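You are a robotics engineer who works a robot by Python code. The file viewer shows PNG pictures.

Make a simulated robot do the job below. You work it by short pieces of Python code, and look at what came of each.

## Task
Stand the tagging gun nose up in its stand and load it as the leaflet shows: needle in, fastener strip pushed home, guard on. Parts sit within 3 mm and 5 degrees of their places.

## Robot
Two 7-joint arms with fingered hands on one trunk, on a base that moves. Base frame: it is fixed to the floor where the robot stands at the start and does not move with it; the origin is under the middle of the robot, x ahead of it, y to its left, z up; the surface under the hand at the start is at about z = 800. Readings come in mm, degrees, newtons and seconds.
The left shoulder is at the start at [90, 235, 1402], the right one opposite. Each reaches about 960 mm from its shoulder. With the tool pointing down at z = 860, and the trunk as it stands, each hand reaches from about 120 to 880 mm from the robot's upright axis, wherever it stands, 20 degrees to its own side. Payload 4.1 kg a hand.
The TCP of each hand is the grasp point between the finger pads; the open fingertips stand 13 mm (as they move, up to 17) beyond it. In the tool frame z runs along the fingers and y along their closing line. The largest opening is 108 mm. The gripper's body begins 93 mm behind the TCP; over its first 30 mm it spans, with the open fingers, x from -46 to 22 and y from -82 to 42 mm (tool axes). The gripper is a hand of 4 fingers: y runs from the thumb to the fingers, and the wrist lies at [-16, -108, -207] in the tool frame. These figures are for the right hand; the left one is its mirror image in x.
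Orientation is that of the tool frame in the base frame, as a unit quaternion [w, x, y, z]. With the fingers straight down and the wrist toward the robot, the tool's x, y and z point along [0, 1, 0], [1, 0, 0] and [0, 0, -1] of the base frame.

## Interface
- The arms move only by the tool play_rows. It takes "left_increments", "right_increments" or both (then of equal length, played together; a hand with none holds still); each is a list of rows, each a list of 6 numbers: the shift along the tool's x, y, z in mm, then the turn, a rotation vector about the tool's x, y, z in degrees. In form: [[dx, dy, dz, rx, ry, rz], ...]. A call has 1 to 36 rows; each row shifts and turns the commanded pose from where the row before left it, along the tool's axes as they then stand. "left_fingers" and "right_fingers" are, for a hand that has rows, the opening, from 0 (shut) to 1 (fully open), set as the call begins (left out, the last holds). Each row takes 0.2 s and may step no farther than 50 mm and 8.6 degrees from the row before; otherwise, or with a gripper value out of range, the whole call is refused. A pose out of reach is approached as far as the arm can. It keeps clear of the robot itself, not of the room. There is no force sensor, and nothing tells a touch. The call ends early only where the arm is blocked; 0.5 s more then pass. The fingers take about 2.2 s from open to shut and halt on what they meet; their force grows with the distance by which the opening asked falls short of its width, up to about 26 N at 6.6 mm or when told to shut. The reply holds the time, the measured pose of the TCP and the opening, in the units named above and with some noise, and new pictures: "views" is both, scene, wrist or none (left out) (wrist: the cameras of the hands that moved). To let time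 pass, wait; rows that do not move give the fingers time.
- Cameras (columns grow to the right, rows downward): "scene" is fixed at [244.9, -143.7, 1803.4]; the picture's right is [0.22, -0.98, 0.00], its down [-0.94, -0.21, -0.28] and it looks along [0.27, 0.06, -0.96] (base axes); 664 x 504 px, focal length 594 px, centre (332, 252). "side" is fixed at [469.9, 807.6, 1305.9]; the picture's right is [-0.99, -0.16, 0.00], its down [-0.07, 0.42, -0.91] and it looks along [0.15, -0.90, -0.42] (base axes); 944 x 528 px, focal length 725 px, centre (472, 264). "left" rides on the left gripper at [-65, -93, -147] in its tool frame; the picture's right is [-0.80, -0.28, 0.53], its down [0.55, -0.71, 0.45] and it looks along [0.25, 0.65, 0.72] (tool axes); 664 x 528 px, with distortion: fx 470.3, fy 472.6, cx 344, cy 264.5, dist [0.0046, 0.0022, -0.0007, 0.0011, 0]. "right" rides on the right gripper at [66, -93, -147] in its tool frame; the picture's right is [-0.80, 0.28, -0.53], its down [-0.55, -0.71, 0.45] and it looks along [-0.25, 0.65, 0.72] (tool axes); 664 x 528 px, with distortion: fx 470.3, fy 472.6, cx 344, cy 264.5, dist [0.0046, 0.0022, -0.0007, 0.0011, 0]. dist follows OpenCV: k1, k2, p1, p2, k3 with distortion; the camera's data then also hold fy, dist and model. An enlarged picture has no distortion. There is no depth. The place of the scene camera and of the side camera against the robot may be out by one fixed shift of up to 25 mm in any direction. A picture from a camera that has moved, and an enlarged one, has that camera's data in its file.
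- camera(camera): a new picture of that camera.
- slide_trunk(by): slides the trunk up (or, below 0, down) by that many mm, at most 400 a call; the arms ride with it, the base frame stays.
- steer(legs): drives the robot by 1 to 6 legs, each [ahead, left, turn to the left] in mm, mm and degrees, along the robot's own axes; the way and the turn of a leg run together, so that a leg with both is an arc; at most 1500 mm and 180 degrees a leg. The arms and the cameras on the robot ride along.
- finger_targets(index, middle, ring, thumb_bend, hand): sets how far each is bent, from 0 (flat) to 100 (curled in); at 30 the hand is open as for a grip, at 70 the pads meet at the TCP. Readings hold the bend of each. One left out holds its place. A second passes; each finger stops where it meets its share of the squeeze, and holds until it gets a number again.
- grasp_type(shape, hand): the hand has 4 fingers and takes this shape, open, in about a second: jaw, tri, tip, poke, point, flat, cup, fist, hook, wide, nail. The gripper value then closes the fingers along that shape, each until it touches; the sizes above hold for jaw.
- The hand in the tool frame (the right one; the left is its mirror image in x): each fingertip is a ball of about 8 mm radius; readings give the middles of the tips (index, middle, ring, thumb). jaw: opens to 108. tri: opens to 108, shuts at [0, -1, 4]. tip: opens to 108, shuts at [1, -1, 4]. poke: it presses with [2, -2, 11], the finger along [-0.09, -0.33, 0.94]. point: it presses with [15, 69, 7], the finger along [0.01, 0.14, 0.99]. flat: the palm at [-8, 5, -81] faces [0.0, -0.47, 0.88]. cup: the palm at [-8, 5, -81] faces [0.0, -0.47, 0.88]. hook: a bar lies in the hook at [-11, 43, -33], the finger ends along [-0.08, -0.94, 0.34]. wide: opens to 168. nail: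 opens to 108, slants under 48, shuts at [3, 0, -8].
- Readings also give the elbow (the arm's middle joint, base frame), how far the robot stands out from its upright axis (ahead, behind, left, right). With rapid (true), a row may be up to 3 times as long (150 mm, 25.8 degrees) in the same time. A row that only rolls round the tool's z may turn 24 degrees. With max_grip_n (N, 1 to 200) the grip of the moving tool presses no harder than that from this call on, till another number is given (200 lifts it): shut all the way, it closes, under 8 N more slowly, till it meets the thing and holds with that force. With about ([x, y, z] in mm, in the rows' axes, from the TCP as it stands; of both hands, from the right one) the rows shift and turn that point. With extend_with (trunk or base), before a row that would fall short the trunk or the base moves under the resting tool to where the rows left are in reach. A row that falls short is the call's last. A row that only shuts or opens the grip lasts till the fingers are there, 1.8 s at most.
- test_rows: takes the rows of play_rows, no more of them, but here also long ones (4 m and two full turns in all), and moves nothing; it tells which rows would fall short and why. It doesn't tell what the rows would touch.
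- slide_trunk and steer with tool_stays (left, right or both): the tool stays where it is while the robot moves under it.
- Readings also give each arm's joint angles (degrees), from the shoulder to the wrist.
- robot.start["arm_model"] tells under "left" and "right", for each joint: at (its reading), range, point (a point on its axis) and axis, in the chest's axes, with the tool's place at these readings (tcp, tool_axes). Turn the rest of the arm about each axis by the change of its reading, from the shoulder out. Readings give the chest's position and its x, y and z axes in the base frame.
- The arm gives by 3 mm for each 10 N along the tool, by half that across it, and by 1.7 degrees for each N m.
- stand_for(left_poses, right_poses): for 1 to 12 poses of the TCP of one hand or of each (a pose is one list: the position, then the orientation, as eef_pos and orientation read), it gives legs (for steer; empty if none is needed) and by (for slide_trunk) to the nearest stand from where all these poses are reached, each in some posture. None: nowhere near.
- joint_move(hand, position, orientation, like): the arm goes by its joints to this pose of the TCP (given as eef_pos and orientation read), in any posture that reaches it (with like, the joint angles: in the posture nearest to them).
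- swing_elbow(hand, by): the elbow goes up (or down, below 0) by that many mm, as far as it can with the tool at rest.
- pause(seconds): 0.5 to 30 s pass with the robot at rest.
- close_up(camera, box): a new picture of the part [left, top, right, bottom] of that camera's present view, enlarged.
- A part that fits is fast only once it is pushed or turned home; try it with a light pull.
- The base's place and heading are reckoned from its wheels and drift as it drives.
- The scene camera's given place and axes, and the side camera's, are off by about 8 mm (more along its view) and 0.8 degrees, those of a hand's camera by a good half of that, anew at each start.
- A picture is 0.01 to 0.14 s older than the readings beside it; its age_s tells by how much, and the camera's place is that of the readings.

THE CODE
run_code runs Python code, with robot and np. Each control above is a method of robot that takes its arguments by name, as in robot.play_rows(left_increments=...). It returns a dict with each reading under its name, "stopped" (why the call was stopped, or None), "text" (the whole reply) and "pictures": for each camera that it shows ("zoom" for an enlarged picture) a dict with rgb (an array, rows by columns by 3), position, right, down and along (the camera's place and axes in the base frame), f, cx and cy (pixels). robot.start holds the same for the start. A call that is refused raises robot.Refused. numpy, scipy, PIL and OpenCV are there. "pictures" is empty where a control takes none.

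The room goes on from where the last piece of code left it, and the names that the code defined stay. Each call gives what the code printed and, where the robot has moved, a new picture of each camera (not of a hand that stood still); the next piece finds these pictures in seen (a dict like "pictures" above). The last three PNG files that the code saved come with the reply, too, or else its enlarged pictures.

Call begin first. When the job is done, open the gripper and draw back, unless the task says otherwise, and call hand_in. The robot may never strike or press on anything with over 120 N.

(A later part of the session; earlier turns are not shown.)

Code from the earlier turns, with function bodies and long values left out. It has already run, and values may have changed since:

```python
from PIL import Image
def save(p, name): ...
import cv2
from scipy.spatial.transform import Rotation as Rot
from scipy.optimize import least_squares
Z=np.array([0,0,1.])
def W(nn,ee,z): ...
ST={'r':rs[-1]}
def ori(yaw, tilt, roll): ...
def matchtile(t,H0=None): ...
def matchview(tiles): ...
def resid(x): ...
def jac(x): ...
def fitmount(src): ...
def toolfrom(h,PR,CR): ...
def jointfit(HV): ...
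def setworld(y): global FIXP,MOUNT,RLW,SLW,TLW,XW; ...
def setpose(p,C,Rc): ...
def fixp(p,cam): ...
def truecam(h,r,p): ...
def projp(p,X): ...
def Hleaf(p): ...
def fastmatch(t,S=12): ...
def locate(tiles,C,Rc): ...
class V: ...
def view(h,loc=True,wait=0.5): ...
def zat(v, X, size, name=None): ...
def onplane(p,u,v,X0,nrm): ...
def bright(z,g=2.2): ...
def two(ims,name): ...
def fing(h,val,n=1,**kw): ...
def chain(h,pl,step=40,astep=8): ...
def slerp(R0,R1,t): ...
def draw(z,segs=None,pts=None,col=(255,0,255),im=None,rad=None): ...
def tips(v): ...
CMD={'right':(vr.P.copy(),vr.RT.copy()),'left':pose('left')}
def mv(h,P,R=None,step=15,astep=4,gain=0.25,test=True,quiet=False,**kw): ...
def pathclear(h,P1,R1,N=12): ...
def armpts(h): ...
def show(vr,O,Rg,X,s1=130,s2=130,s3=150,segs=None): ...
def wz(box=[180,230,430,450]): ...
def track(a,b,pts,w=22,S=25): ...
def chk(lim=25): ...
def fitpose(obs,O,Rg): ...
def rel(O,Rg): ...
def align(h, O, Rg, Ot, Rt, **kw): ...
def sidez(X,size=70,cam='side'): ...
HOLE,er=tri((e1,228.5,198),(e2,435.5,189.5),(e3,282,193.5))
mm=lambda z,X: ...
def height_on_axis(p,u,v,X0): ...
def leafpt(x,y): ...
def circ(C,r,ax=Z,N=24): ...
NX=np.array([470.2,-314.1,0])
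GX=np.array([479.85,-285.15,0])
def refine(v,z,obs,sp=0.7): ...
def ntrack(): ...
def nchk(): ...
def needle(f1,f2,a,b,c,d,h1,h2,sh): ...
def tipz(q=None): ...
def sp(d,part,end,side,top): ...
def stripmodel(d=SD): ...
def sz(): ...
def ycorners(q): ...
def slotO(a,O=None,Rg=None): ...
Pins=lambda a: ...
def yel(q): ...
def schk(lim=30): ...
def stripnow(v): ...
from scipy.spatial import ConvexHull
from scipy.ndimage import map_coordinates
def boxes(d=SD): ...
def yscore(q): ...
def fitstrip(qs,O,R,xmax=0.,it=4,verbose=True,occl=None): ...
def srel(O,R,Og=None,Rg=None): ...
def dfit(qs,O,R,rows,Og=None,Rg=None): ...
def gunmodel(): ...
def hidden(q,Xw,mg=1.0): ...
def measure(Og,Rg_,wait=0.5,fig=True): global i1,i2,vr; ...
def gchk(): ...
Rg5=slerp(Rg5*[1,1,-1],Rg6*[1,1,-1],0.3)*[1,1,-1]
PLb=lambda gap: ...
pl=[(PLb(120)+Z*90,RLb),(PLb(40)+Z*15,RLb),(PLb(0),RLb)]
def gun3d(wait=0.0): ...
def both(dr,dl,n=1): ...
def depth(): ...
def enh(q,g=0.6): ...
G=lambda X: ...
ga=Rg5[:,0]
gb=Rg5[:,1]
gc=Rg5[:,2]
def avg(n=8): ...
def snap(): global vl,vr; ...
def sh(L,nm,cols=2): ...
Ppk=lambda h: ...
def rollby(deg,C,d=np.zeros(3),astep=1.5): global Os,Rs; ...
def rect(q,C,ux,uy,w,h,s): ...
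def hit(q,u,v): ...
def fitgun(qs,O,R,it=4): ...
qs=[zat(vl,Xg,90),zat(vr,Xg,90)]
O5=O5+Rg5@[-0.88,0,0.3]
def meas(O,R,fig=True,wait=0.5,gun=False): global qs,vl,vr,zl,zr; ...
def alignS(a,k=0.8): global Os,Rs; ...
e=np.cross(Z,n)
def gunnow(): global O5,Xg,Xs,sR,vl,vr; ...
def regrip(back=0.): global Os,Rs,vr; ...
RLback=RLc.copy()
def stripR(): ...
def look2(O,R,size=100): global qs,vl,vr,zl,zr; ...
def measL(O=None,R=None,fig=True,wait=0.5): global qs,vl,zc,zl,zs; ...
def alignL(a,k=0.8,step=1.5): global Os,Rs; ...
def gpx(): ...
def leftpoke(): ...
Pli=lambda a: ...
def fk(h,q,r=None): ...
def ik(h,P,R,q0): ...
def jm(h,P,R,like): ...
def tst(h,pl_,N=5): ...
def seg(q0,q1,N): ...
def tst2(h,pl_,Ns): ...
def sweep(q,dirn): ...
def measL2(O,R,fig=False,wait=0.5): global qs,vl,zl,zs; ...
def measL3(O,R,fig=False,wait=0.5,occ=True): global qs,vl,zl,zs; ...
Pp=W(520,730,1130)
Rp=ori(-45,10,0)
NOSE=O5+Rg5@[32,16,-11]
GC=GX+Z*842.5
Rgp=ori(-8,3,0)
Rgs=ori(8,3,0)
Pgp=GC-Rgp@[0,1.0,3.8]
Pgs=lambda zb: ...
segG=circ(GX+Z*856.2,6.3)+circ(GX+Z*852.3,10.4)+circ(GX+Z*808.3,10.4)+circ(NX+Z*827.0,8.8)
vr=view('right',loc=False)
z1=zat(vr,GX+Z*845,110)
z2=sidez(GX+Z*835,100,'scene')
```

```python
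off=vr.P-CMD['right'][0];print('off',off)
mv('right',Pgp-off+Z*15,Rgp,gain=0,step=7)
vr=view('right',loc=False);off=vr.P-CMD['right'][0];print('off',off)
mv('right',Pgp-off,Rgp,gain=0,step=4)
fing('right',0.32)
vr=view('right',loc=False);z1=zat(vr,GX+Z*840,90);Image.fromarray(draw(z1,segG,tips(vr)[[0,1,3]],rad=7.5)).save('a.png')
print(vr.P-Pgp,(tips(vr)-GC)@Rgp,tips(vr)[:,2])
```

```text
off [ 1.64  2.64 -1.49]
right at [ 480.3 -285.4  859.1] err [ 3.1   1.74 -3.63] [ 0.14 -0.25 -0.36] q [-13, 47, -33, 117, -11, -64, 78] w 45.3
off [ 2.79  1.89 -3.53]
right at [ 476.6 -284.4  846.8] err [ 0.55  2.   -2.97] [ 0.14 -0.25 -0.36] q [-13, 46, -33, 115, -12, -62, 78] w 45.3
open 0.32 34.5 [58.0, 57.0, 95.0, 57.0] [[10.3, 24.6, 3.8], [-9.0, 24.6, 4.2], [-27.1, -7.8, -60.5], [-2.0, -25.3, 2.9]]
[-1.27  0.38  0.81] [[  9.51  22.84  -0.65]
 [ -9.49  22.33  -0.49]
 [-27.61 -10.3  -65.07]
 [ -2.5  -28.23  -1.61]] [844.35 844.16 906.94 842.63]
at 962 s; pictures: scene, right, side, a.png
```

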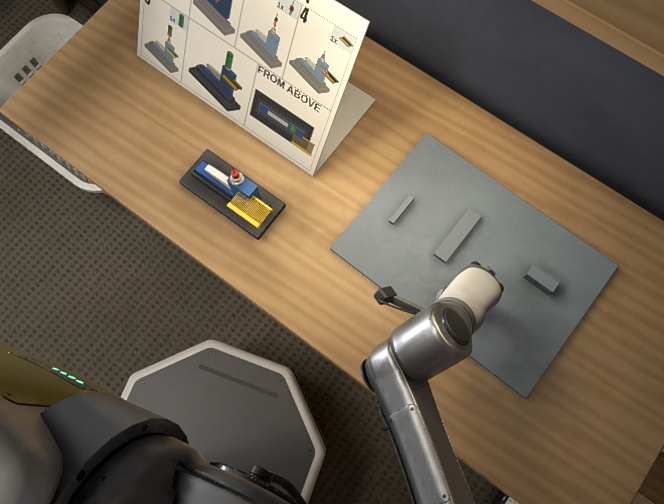

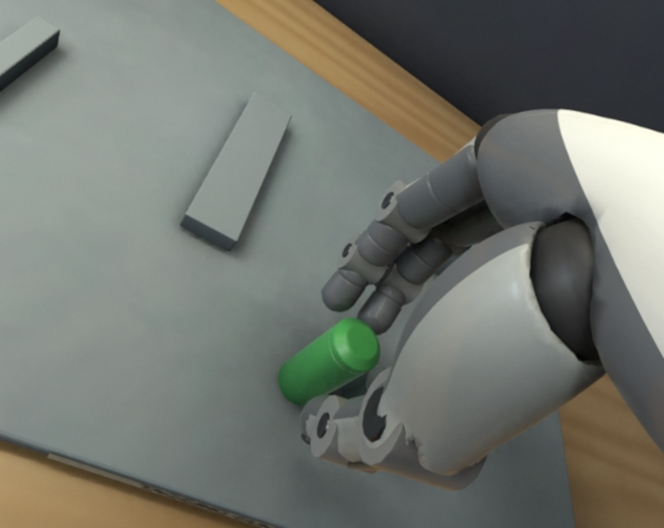

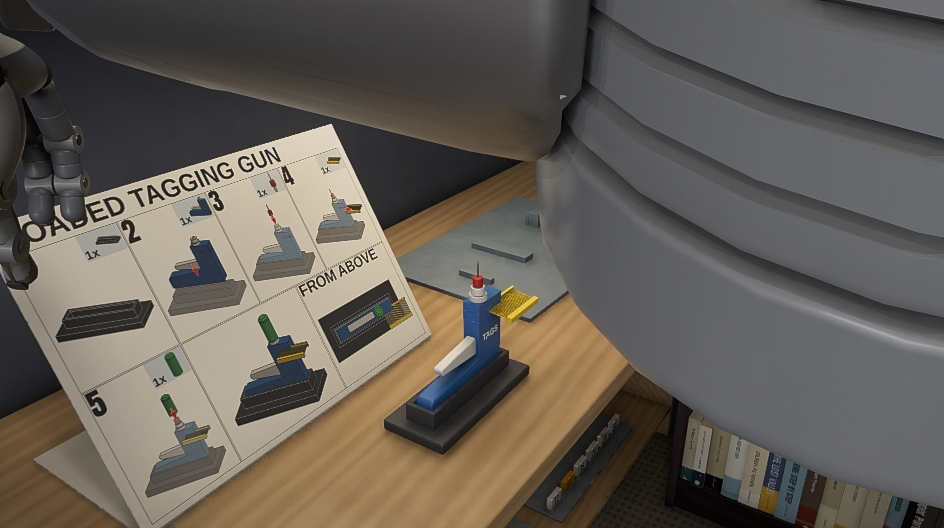

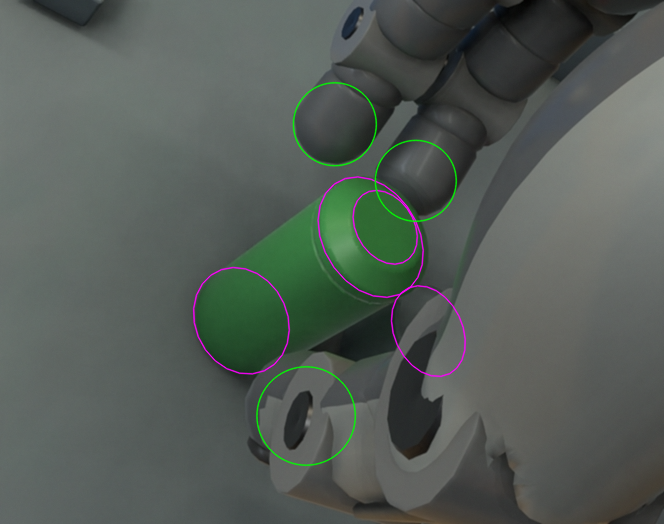

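```python
Rgp=ori(-8,1.5,0);Rgs=ori(10,1.5,0)
mv('right',CMD['right'][0]+Rgp[:,1]*1.4-Z*2.0,Rgp,gain=0,step=2,astep=1)
tst('right',[(Pgp+Z*100,Rgp),(W(500,200,1010),Rgs),(Pgs(978),Rgs),(Pgs(915),Rgs)],6)
fing('right',0.0,max_grip_n=6)
vr=view('right',loc=False,wait=1.0);z1=zat(vr,GX+Z*840,90);Image.fromarray(draw(z1,segG,tips(vr)[[0,1,3]],rad=7.5)).save('a.png')
print(ST['r']['right_grip_width'],(tips(vr)-GC)@Rgp,tips(vr)[:,2])
```

```text
right at [ 480.  -285.2  844.5] err [ 2.77  1.95 -3.31] [ 0.19  0.01 -0.27] q [-12, 46, -34, 114, -9, -63, 77] w 35.7
right every row is in reach
right fingertips at the last pose, as now bent (base frame): [[599.0, 97.0, 952.0], [594.0, 78.0, 952.0], [556.0, 69.0, 1015.0], [547.0, 98.0, 951.0]]
open 0.0 13.3 [67.0, 66.0, 96.0, 63.0] [[9.0, 12.0, 3.6], [-8.4, 12.1, 3.9], [-27.2, -7.3, -61.2], [-0.9, -18.8, 2.2]]
12.8 [[ 10.04  11.87   1.98]
 [ -9.95  11.47   3.42]
 [-27.81  -5.21 -69.77]
 [  0.18 -18.87   0.16]] [840.83 839.38 912.11 841.84]
at 965 s; pictures: scene, right, side, a.png
```

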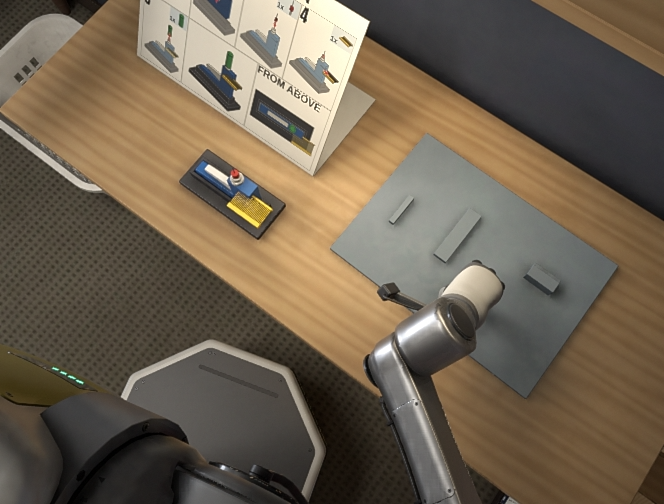

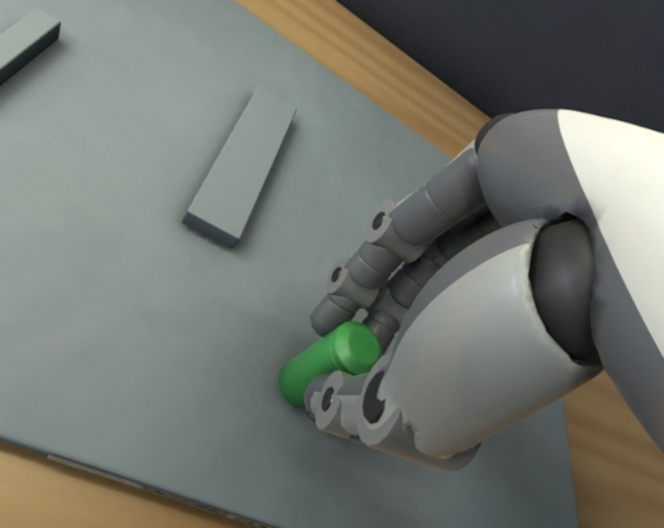

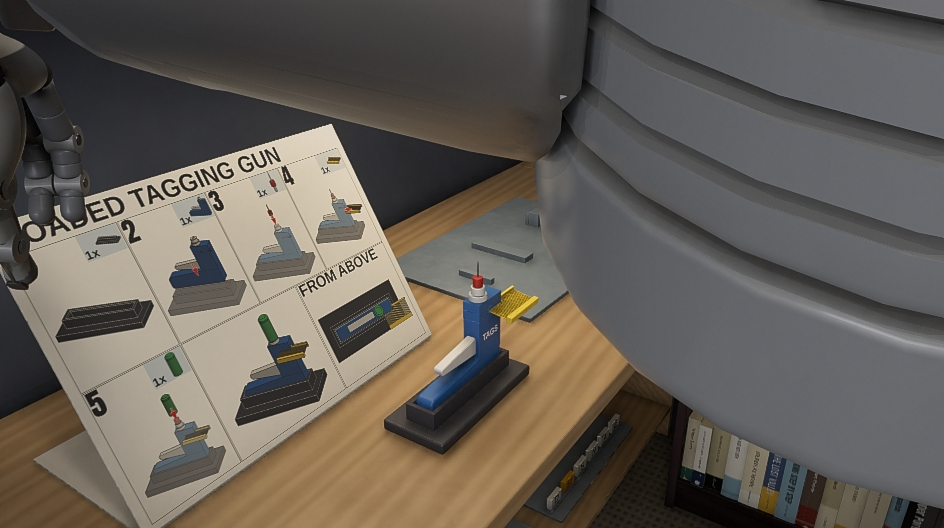

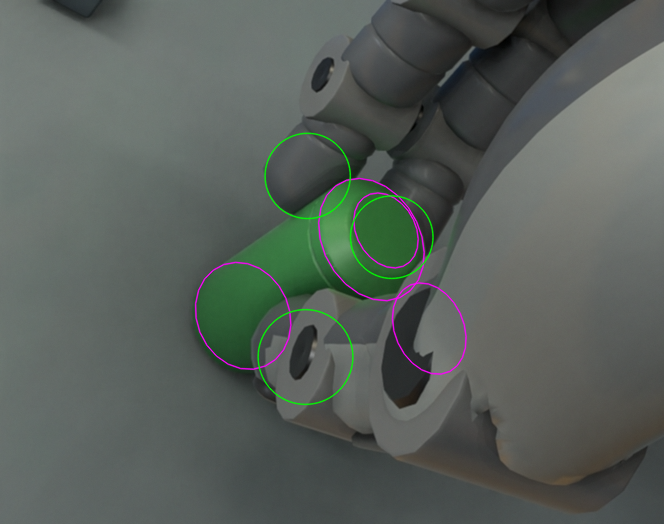

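```python
def green(q):
    g=q['rgb'].astype(float);return (g[...,1]-np.maximum(g[...,0],g[...,2]))/(g[...,1]+8)
def gchk():
    q=robot.close_up(camera='right',box=[255,300,405,420])['pictures']['zoom'];m=green(q)>0.25;ys,xs=np.nonzero(m)
    print('  t',ST['r']['t'],'w',ST['r']['right_grip_width'],'green',m.sum(),np.round([xs.mean(),ys.mean(),xs.min(),ys.max()],1) if m.any() else None)
    if m.sum()<40000: raise RuntimeError('guard lost')
    return q
ims=[gchk()]
for dz in (3,5,10):
    mv('right',CMD['right'][0]+Z*dz,step=2,gain=0,test=False,quiet=True);ims.append(gchk())
ST['r']=robot.pause(seconds=2);ims.append(gchk())
sh([ims[0],ims[-1]],'a.png')
```

```text
t 964.9 w 12.8 green 82196 [332.  260.6 104.  472. ]
  t 965.7 w 13.4 green 83699 [330.8 262.6 101.  472. ]
  t 966.8 w 14.1 green 83493 [334.2 262.5 104.  473. ]
  t 968.3 w 14.0 green 83776 [333.4 262.4 103.  473. ]
  t 970.3 w 14.0 green 83685 [333.3 262.7 103.  473. ]
at 970 s; pictures: scene, right, side, a.png
```

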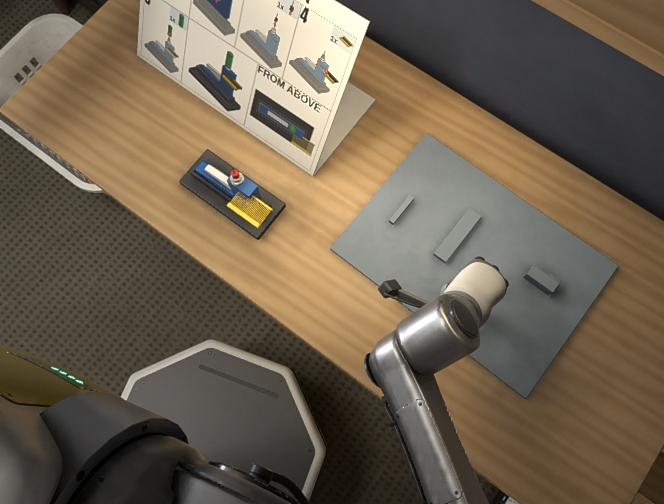

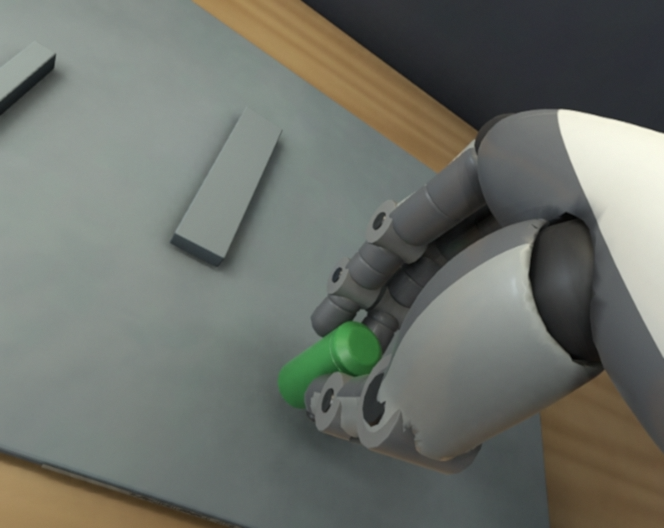

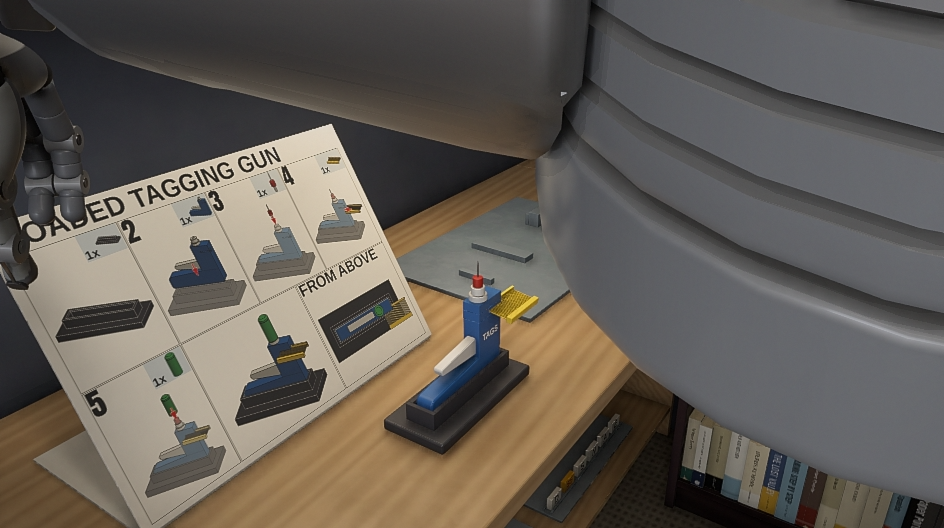

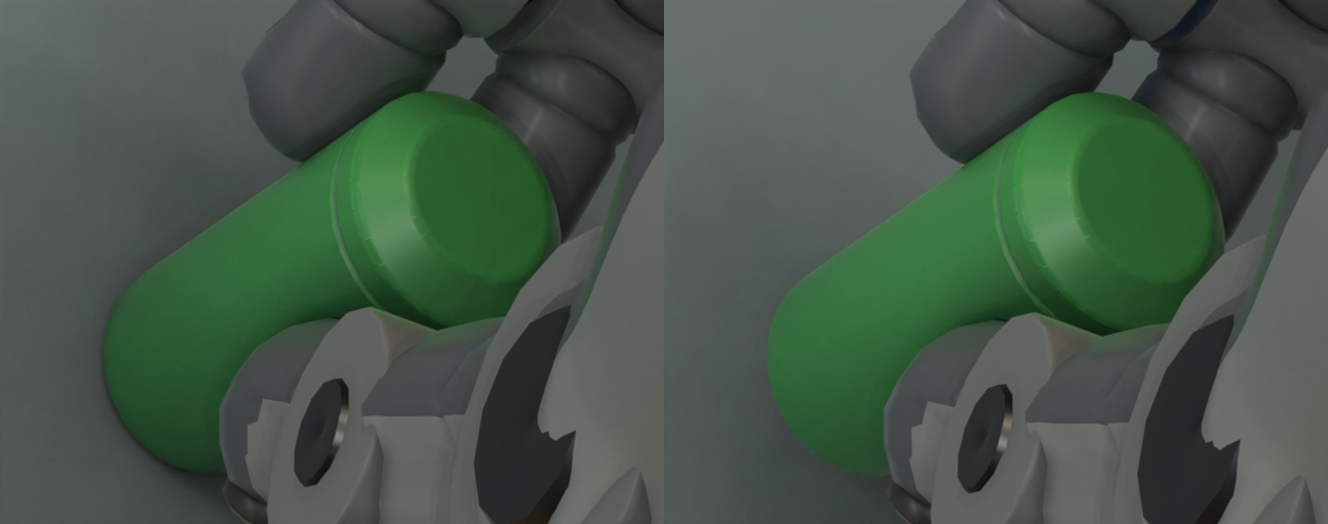

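```python
mv('right',CMD['right'][0]+Z*70,gain=0,step=8);gchk()
mv('right',W(520,60,985),slerp(Rgp,Rgs,0.5),gain=0,step=11);gchk()
mv('right',W(495,210,1018),Rgs,gain=0,step=11);gchk()
mv('right',Pgs(978)-e*30,Rgs,gain=0,step=9);gchk()
vr=view('right')
Bg=vr.P+vr.RT@(Rgp.T@np.array([0,0,-32.5])+[0,-0.5,3.0]);print(Bg,vr.P-CMD['right'][0])
def gsegs(B,ax): return circ(B,10.4,ax)+circ(B+ax*44,10.4,ax)+circ(B+ax*47.9,6.3,ax)
nsegs=lambda N_,ax=gb:circ(N_,8,ax)+circ(N_-ax*10,10.5,ax)+circ(N_+ax*11.3,5.5,ax)+[(N_+ax*11.3,N_+ax*31.1)]
z1=zat(vr,(Bg+NOSE)/2+Z*15,130);z2=sidez((Bg+NOSE)/2+Z*18,120)
for q,nm in((z1,'a.png'),(z2,'b.png')): Image.fromarray(draw(q,nsegs(NOSE),im=draw(q,gsegs(Bg,Z)),col=(0,255,255))).save(nm)
```

```text
right at [ 479.4 -285.3  932.1] err [ 2.17  1.85 -3.71] [ 0.19  0.01 -0.27] q [-12, 53, -30, 129, -1, -74, 76] w 13.5
  t 972.6 w 13.5 green 82465 [331.3 262.3 103.  471. ]
right at [ 499.9 -160.7  983.4] err [ 1.84  0.34 -1.6 ] [ 0.15 -0.02 -0.42] q [1, 44, -43, 139, -5, -92, 71] w 12.8
  t 975.7 w 12.8 green 81438 [332.  260.2 104.  466. ]
right at [ 541.4  -13.9 1018.3] err [3.88 0.28 0.3 ] [ 0.1  -0.07 -0.29] q [16, 26, -56, 135, -9, -107, 67] w 12.0
  t 979.3 w 12.0 green 78507 [335.7 258.2 109.  464. ]
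right at [ 562.8   65.9 1017. ] err [1.75 0.34 1.03] [ 0.27 -0.09 -0.29] q [23, 15, -61, 126, -11, -111, 70] w 11.7
  t 982.0 w 11.7 green 78578 [334.9 258.2 109.  464. ]
right leaflet pts 85 (array([ 0.01,  0.05,  0.04,  0.15, -0.55, -0.93]), 0.07)
[563.77  66.39 980.25] [ 3.16  0.58 -0.21]
at 982 s; pictures: scene, right, side, a.png, b.png
```

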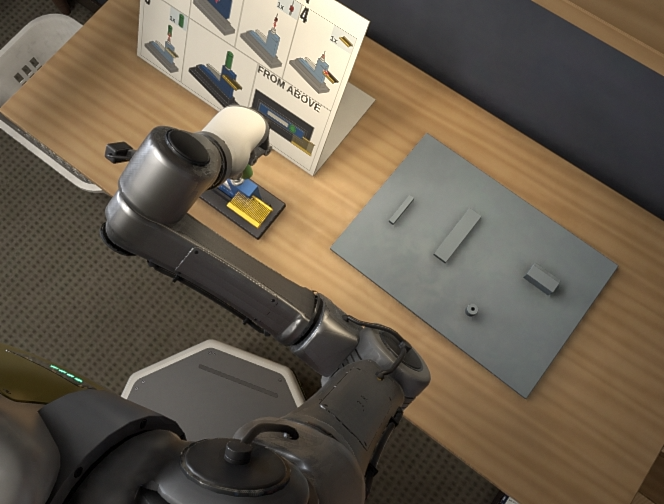

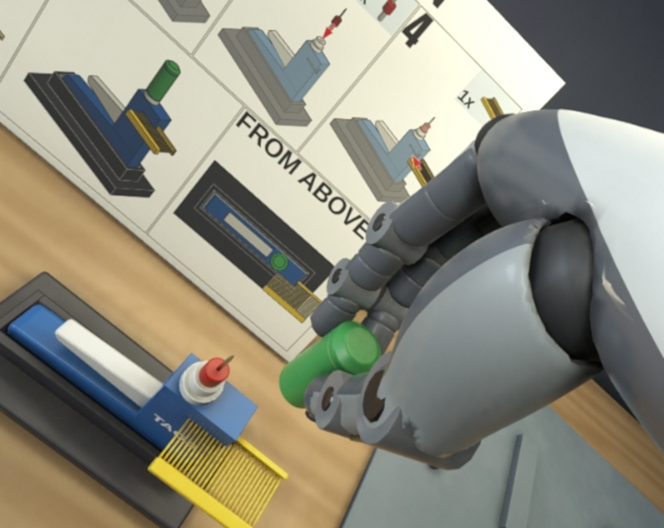

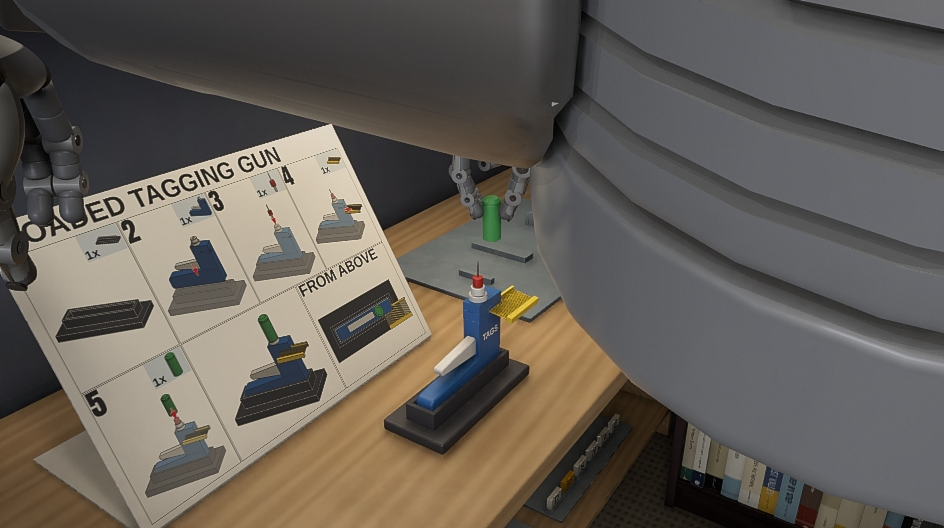

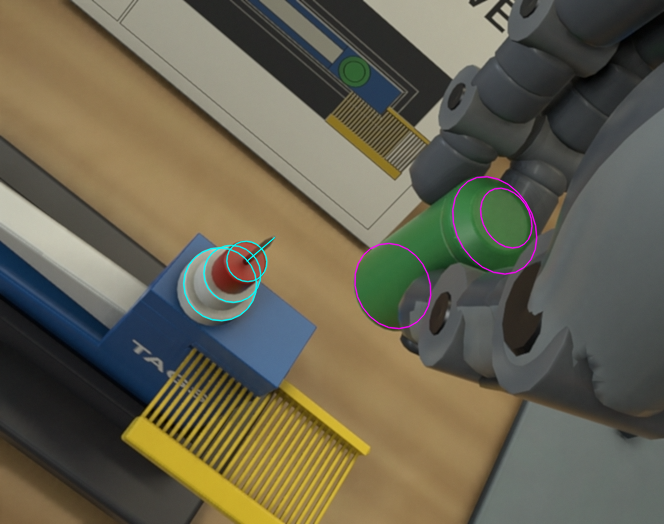

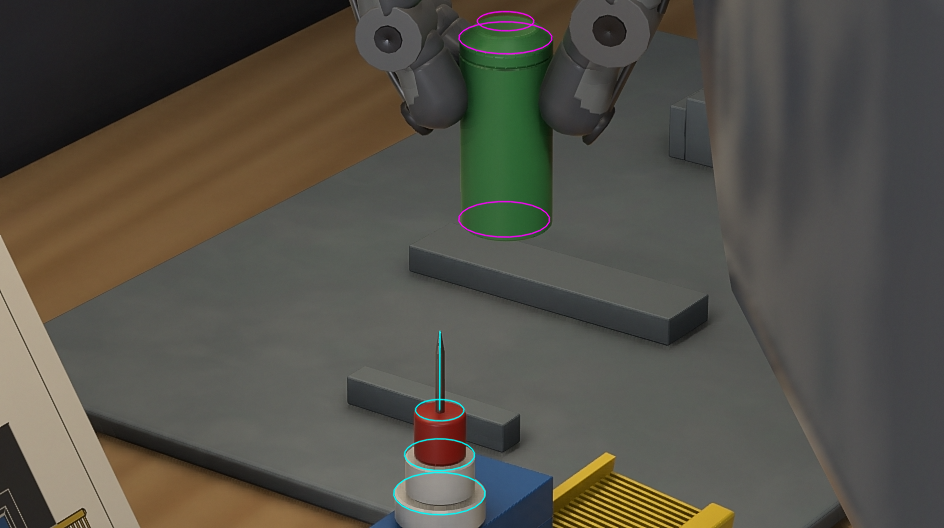

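```python
def gpts(B,ax):
    u=np.cross(ax,[1,0,0]);u/=np.linalg.norm(u);w=np.cross(ax,u);t=np.linspace(0,2*np.pi,72,endpoint=False)
    c=np.cos(t)[:,None]*u+np.sin(t)[:,None]*w
    return np.vstack([B+ax*h+c*r for h,r in((0.3,10.45),(44,10.45),(47.9,6.5))])
def fitguard(qs,B,ax,it=4,zmax=30):
    Y=[green(q) for q in qs]
    for k in range(it):
        S=[12,7,4,4][min(k,3)];E=[]
        for qi,q in enumerate(qs):
            uv=projp(q,gpts(B,ax));H=ConvexHull(uv);hv=uv[H.vertices];cen=hv.mean(0);pts=[]
            for i in range(len(hv)):
                a,b=hv[i],hv[(i+1)%len(hv)];L=np.linalg.norm(b-a)
                if L<1e-3: continue
                nr=np.array([b[1]-a[1],a[0]-b[0]])/L;nr*=np.sign(nr@((a+b)/2-cen))
                for t in (np.linspace(0.05,0.95,int(L/7)) if L>20 else [0.5]):
                    p=a+t*(b-a)
                    if not(15<p[0]<q['rgb'].shape[1]-15 and 15<p[1]<q['rgb'].shape[0]-15): continue
                    ss=np.arange(-S-3,S+3.01,0.5);pr=map_coordinates(Y[qi],[p[1]-0.5+ss*nr[1],p[0]-0.5+ss*nr[0]],order=1,mode='nearest')
                    if pr[:4].min()<0.22 or pr[-5:].max()>0.14: continue
                    g=np.gradient(pr);j=np.argmin(g[3:-3])+3;w=np.clip(-g[j-3:j+4],0,None);pts.append(p+nr*(ss[j-3:j+4]@w/w.sum()))
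            E.append(np.array(pts).reshape(-1,2))
        def par(y): a=ax+np.r_[y[3:5]/44,0];return B+y[:3],a/np.linalg.norm(a)
        def f(y):
            out=[]
            for q,P_ in zip(qs,E):
                if len(P_): eq=ConvexHull(projp(q,gpts(*par(y)))).equations;out.append((P_@eq[:,:2].T+eq[:,2]).max(1)*mm(q,B))
            return np.r_[np.concatenate(out),y*0.03]
        s=least_squares(f,np.zeros(5),loss='cauchy',f_scale=0.15,diff_step=None);B,ax=par(s.x)
    print('  guard fit n',[len(x) for x in E],'med',round(float(np.median(np.abs(s.fun))),3),'bottom rel nose',np.round((B-NOSE)@Rg5,2),'tilt a,c',np.round(np.degrees((ax@Rg5)[[0,2]]),2))
    return B,ax,E
def dguard(qs,B,ax,E):
    for q,P_,nm in zip(qs,E,('a.png','b.png')):
        im=draw(q,nsegs(NOSE),im=draw(q,gsegs(B,ax)),col=(0,255,255))
        for p in P_: cv2.circle(im,(int(p[0]),int(p[1])),1,(255,255,0),-1)
        Image.fromarray(im).save(nm)
def measG(B,ax,fig=True,wait=0.5):
    global vr,qs
    vr=view('right',wait=wait);Xc=B+ax*12
    qs=[zat(vr,Xc,95),sidez(Xc,90)];B,ax,E=fitguard(qs,B,ax)
    print('  w',ST['r']['right_grip_width'],ST['r']['right_fingertips'][:2])
    if fig: dguard(qs,B,ax,E)
    return B,ax
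def moveG(B,ax,Bt,k=1.0,step=4,axt=None):
    axt=gb if axt is None else axt
    D=Rot.from_rotvec(np.cross(ax,axt)*k).as_matrix();P,R=CMD['right']
    mv('right',Bt+D@(P-B),D@R,gain=0,step=step,astep=1,test=False,quiet=True);return Bt,D@ax
Bg,ag,E=fitguard([z1,z2],Bg,Z.astype(float))
Bg,ag=moveG(Bg,ag,NOSE+gb*36,0.8,6)
Bg,ag=measG(Bg,ag)
```

```text
guard fit n [77, 115] med 0.131 bottom rel nose [-28.73  47.4   -0.92] tilt a,c [ 1.8  -0.38]
right leaflet pts 78 (array([ 0.05,  0.07,  0.06, -0.7 , -0.6 , -0.51]), 0.07)
  guard fit n [83, 125] med 0.177 bottom rel nose [ 0.59 36.11 -0.24] tilt a,c [ 0.43 -0.53]
  w 12.6 [[8.9, 12.0, 4.5], [-9.2, 11.9, 3.9]]
at 985 s; pictures: scene, right, side, a.png, b.png
```

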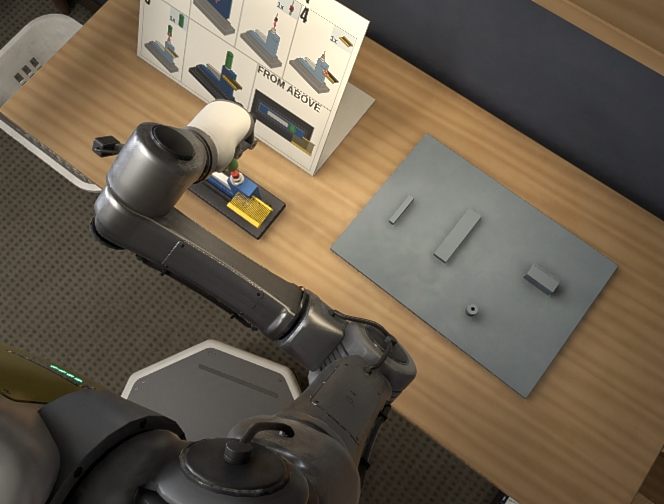

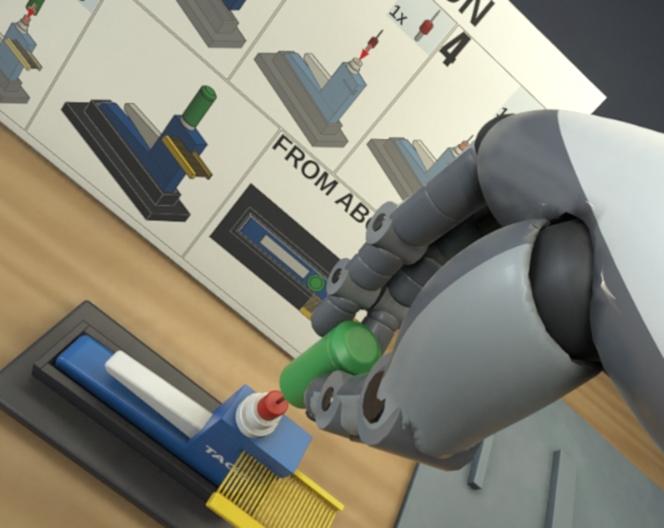

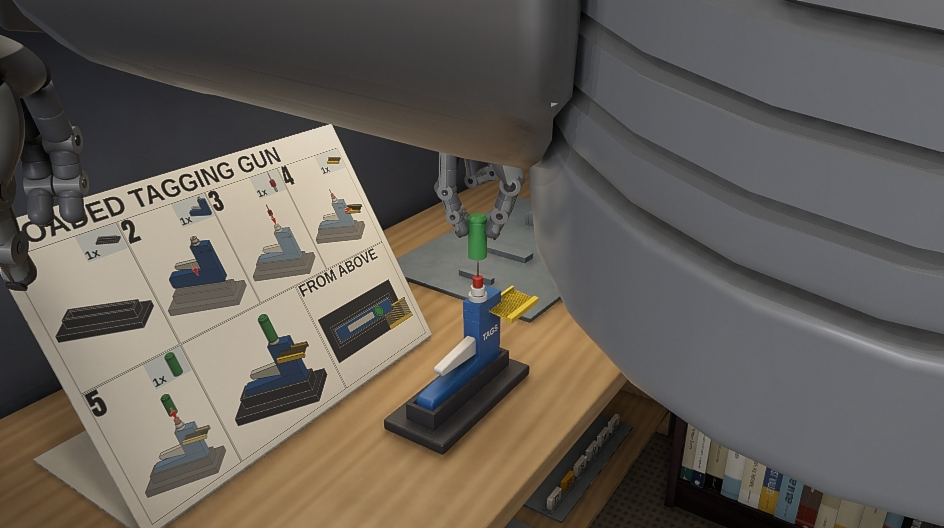

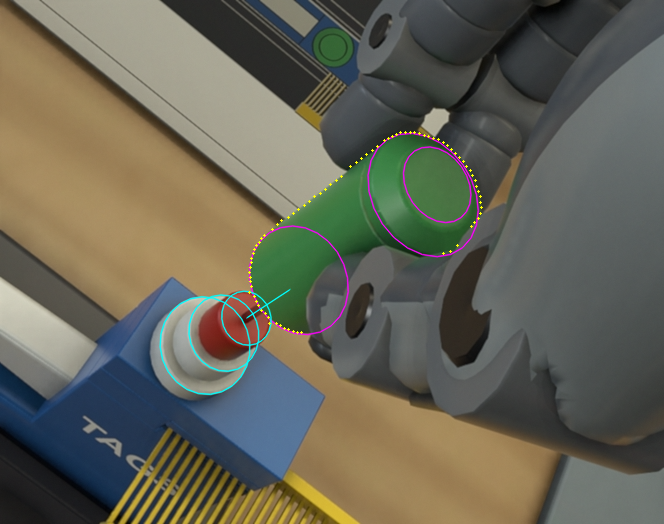

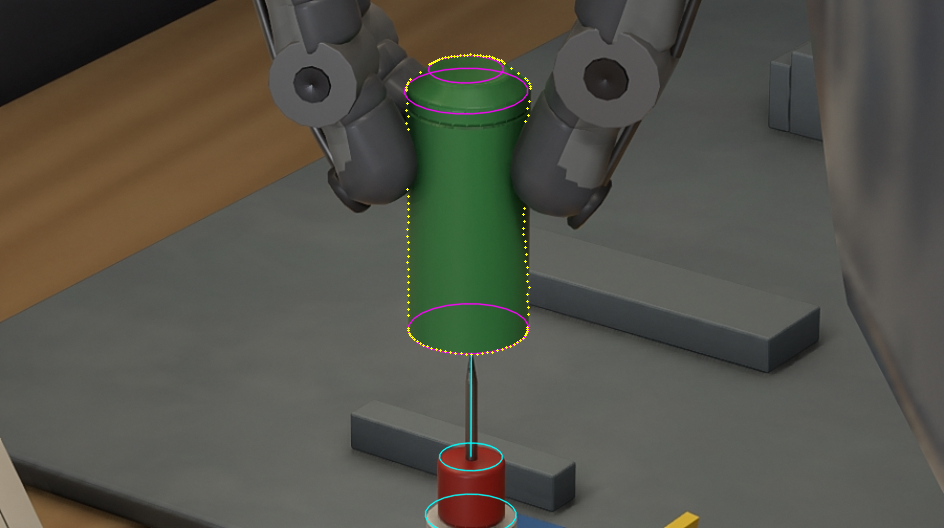

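```python
def fitnose(N0):
    qn=[zat(vr,N0+Z*5,50),sidez(N0+Z*5,55)];E=[]
    t=np.linspace(0,2*np.pi,48,endpoint=False);c=np.cos(t)[:,None]*ga+np.sin(t)[:,None]*gc
    mod=lambda N_:np.vstack([N_+gb*h+c*r for h,r in((0.2,5.5),(10.7,5.55),(11.3,5.0))])
    for q in qn:
        g=q['rgb'].astype(float);Y=(g[...,0]-g[...,1])/(g[...,0]+8)
        cs=cv2.findContours(cv2.morphologyEx((Y>0.42).astype(np.uint8),cv2.MORPH_OPEN,np.ones((3,3),np.uint8)),cv2.RETR_EXTERNAL,cv2.CHAIN_APPROX_NONE)[0]
        p=max(cs,key=len)[::3,0]+0.5;Gm=cv2.dilate((green(q)>0.2).astype(np.uint8),np.ones((15,15),np.uint8))
        E.append(p[Gm[p[:,1].astype(int),p[:,0].astype(int)]==0])
    def f(y):
        out=[]
        for q,P_ in zip(qn,E): eq=ConvexHull(projp(q,mod(N0+Rg5@y))).equations;out.append(((P_@eq[:,:2].T+eq[:,2]).max(1)+0.5)*mm(q,N0))
        return np.r_[np.concatenate(out),y*0.05]
    s=least_squares(f,np.zeros(3),loss='cauchy',f_scale=0.12);print('nose shift',s.x,'med',np.median(np.abs(s.fun)),[len(x) for x in E]);return N0+Rg5@s.x
NOSE=fitnose(NOSE)
sR=sidez(O5+Rg5@[25,-15,0],70);gp=projp(sR,O5+np.array([[45.7,-3,0],[0,-3,0],[22,-45,0]])@Rg5.T);print(gp)
def gunpx(): 
    t=track(sR,sidez(O5+Rg5@[25,-15,0],70),gp,w=18,S=25);print('  gun px',t);return t
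Bg,ag=moveG(Bg,ag,NOSE+gb*24,0.7,3);gunpx()
Bg,ag=measG(Bg,ag,fig=False)
Bg,ag=moveG(Bg,ag,NOSE+gb*14,0.7,3);gunpx()
Bg,ag=measG(Bg,ag)
```

```text
nose shift [ 0.44 -0.12  0.12] med 0.16387941927438998 [122, 114]
[[393.62 244.74]
 [570.02 116.96]
 [483.68 436.79]]
  gun px [(-0.1, 0.1, 0.98), (-0.0, -0.0, 1.0), (0.0, -0.0, 1.0)]
right leaflet pts 69 (array([ 0.01,  0.02,  0.04, -0.9 ,  0.17,  0.04]), 0.06)
  guard fit n [81, 123] med 0.169 bottom rel nose [ 0.02 24.34 -0.19] tilt a,c [ 0.04 -0.  ]
  w 12.2 [[8.9, 12.0, 4.5], [-9.2, 11.9, 3.9]]
  gun px [(-0.1, 0.1, 0.98), (-0.0, -0.1, 1.0), (0.0, -0.0, 1.0)]
right leaflet pts 65 (array([ 0.04,  0.  ,  0.04, -0.1 ,  0.34, -1.07]), 0.06)
  guard fit n [81, 128] med 0.178 bottom rel nose [ 1.32 13.04  0.14] tilt a,c [-2.01 -1.36]
  w 11.4 [[10.5, 11.9, 4.6], [-8.7, 12.0, 4.7]]
at 988 s; pictures: scene, right, side, a.png, b.png
```

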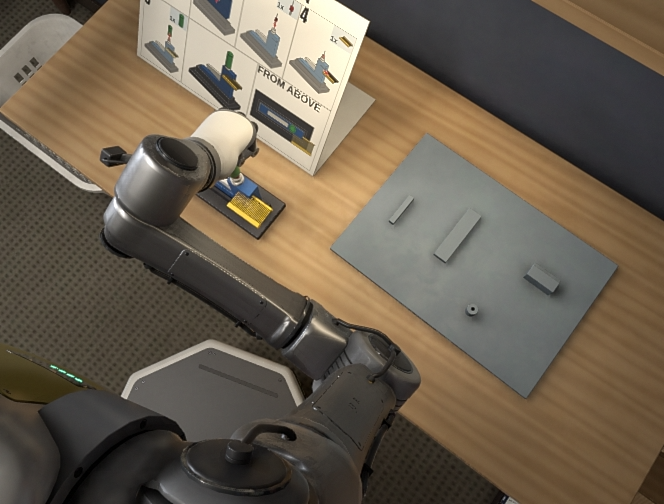

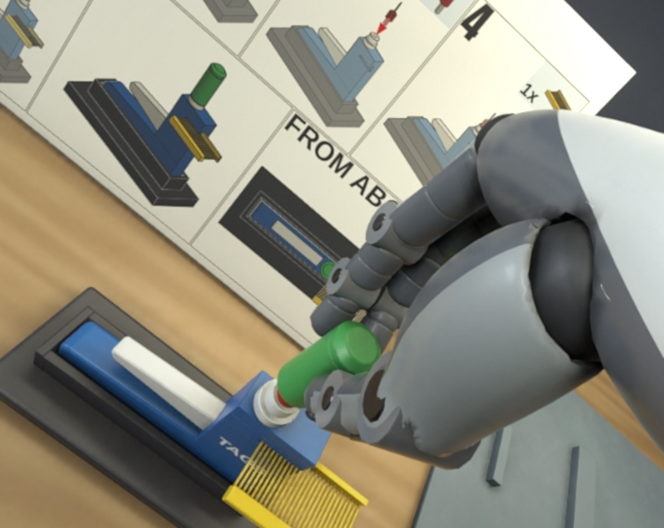

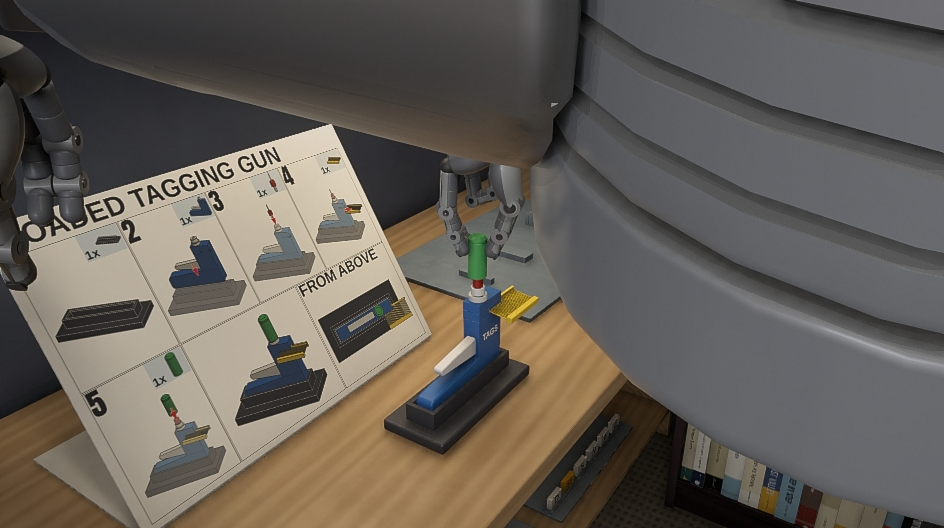

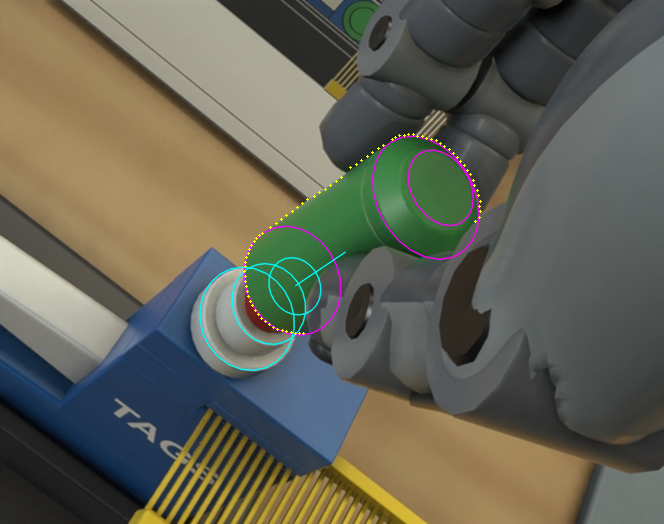

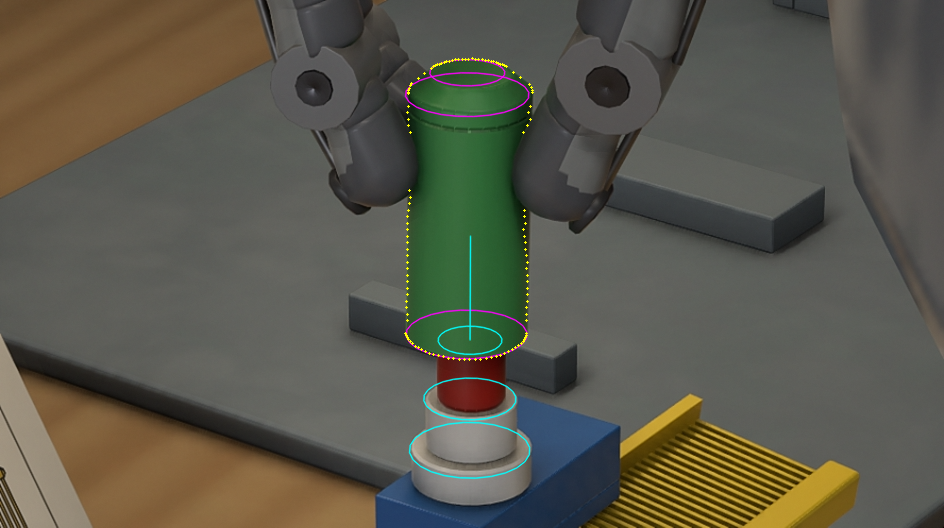

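```python
GS=np.array([10.45,10.7,44.2,6.9,48.0])
def gpts(B,ax,S=None):
    S=GS if S is None else S
    u=np.cross(ax,[1,0,0]);u/=np.linalg.norm(u);w=np.cross(ax,u);t=np.linspace(0,2*np.pi,72,endpoint=False)
    c=np.cos(t)[:,None]*u+np.sin(t)[:,None]*w
    return np.vstack([B+ax*h+c*r for h,r in((0.3,S[0]),(S[2],S[1]),(S[4],S[3]))])
Bg,ag,E=fitguard(qs,Bg,ag)
def f(y):
    a=ag+np.r_[y[3:5]/44,0];a/=np.linalg.norm(a);out=[]
    for q,P_ in zip(qs,E): eq=ConvexHull(projp(q,gpts(Bg+y[:3],a,GS+y[5:]))).equations;out.append((P_@eq[:,:2].T+eq[:,2]).max(1)*mm(q,Bg))
    return np.r_[np.concatenate(out),y[:5]*0.03,y[5:]*0.3]
s=least_squares(f,np.zeros(10),loss='cauchy',f_scale=0.1);print(s.x,np.median(np.abs(s.fun)));GS=GS+s.x[5:]
Bg,ag,E=fitguard(qs,Bg,ag)
d=(Bg-NOSE)@Rg5
Bg,ag=moveG(Bg,ag,NOSE+Rg5@[d[0]*0.3,7,d[2]*0.3],0.5,3);gunpx()
Bg,ag=measG(Bg,ag,fig=False)
d=(Bg-NOSE)@Rg5
Bg,ag=moveG(Bg,ag,NOSE+Rg5@[d[0]*0.3,2,d[2]*0.3],0.5,2);gunpx()
Bg,ag=measG(Bg,ag)
```

```text
guard fit n [81, 124] med 0.148 bottom rel nose [ 1.26 12.94  0.01] tilt a,c [-1.72 -0.5 ]
[-0.04  0.2  -0.05 -0.24  0.57 -0.2  -0.36  1.41  0.18  0.19] 0.06382230848632897
  guard fit n [84, 125] med 0.08 bottom rel nose [ 1.41 12.87  0.13] tilt a,c [-1.18  0.07]
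  gun px [(0.0, 0.0, 0.98), (-0.0, -0.1, 1.0), (0.0, -0.0, 1.0)]
right leaflet pts 60 (array([ 0.02, -0.07,  0.01, -0.47, -0.07, -0.06]), 0.06)
  guard fit n [82, 124] med 0.074 bottom rel nose [0.67 6.68 0.13] tilt a,c [-0.52  0.16]
  w 11.0 [[10.5, 11.9, 4.6], [-8.7, 12.0, 4.7]]
  gun px [(-0.0, 0.0, 0.98), (-0.0, -0.1, 0.99), (0.0, 0.0, 1.0)]
right leaflet pts 61 (array([ 0.08, -0.01,  0.04, -0.6 , -0.37, -0.29]), 0.06)
  guard fit n [83, 122] med 0.075 bottom rel nose [-0.05  2.25 -0.18] tilt a,c [-0.45  0.57]
  w 11.0 [[10.5, 11.9, 4.6], [-8.7, 12.0, 4.7]]
at 992 s; pictures: scene, right, side, a.png, b.png
```

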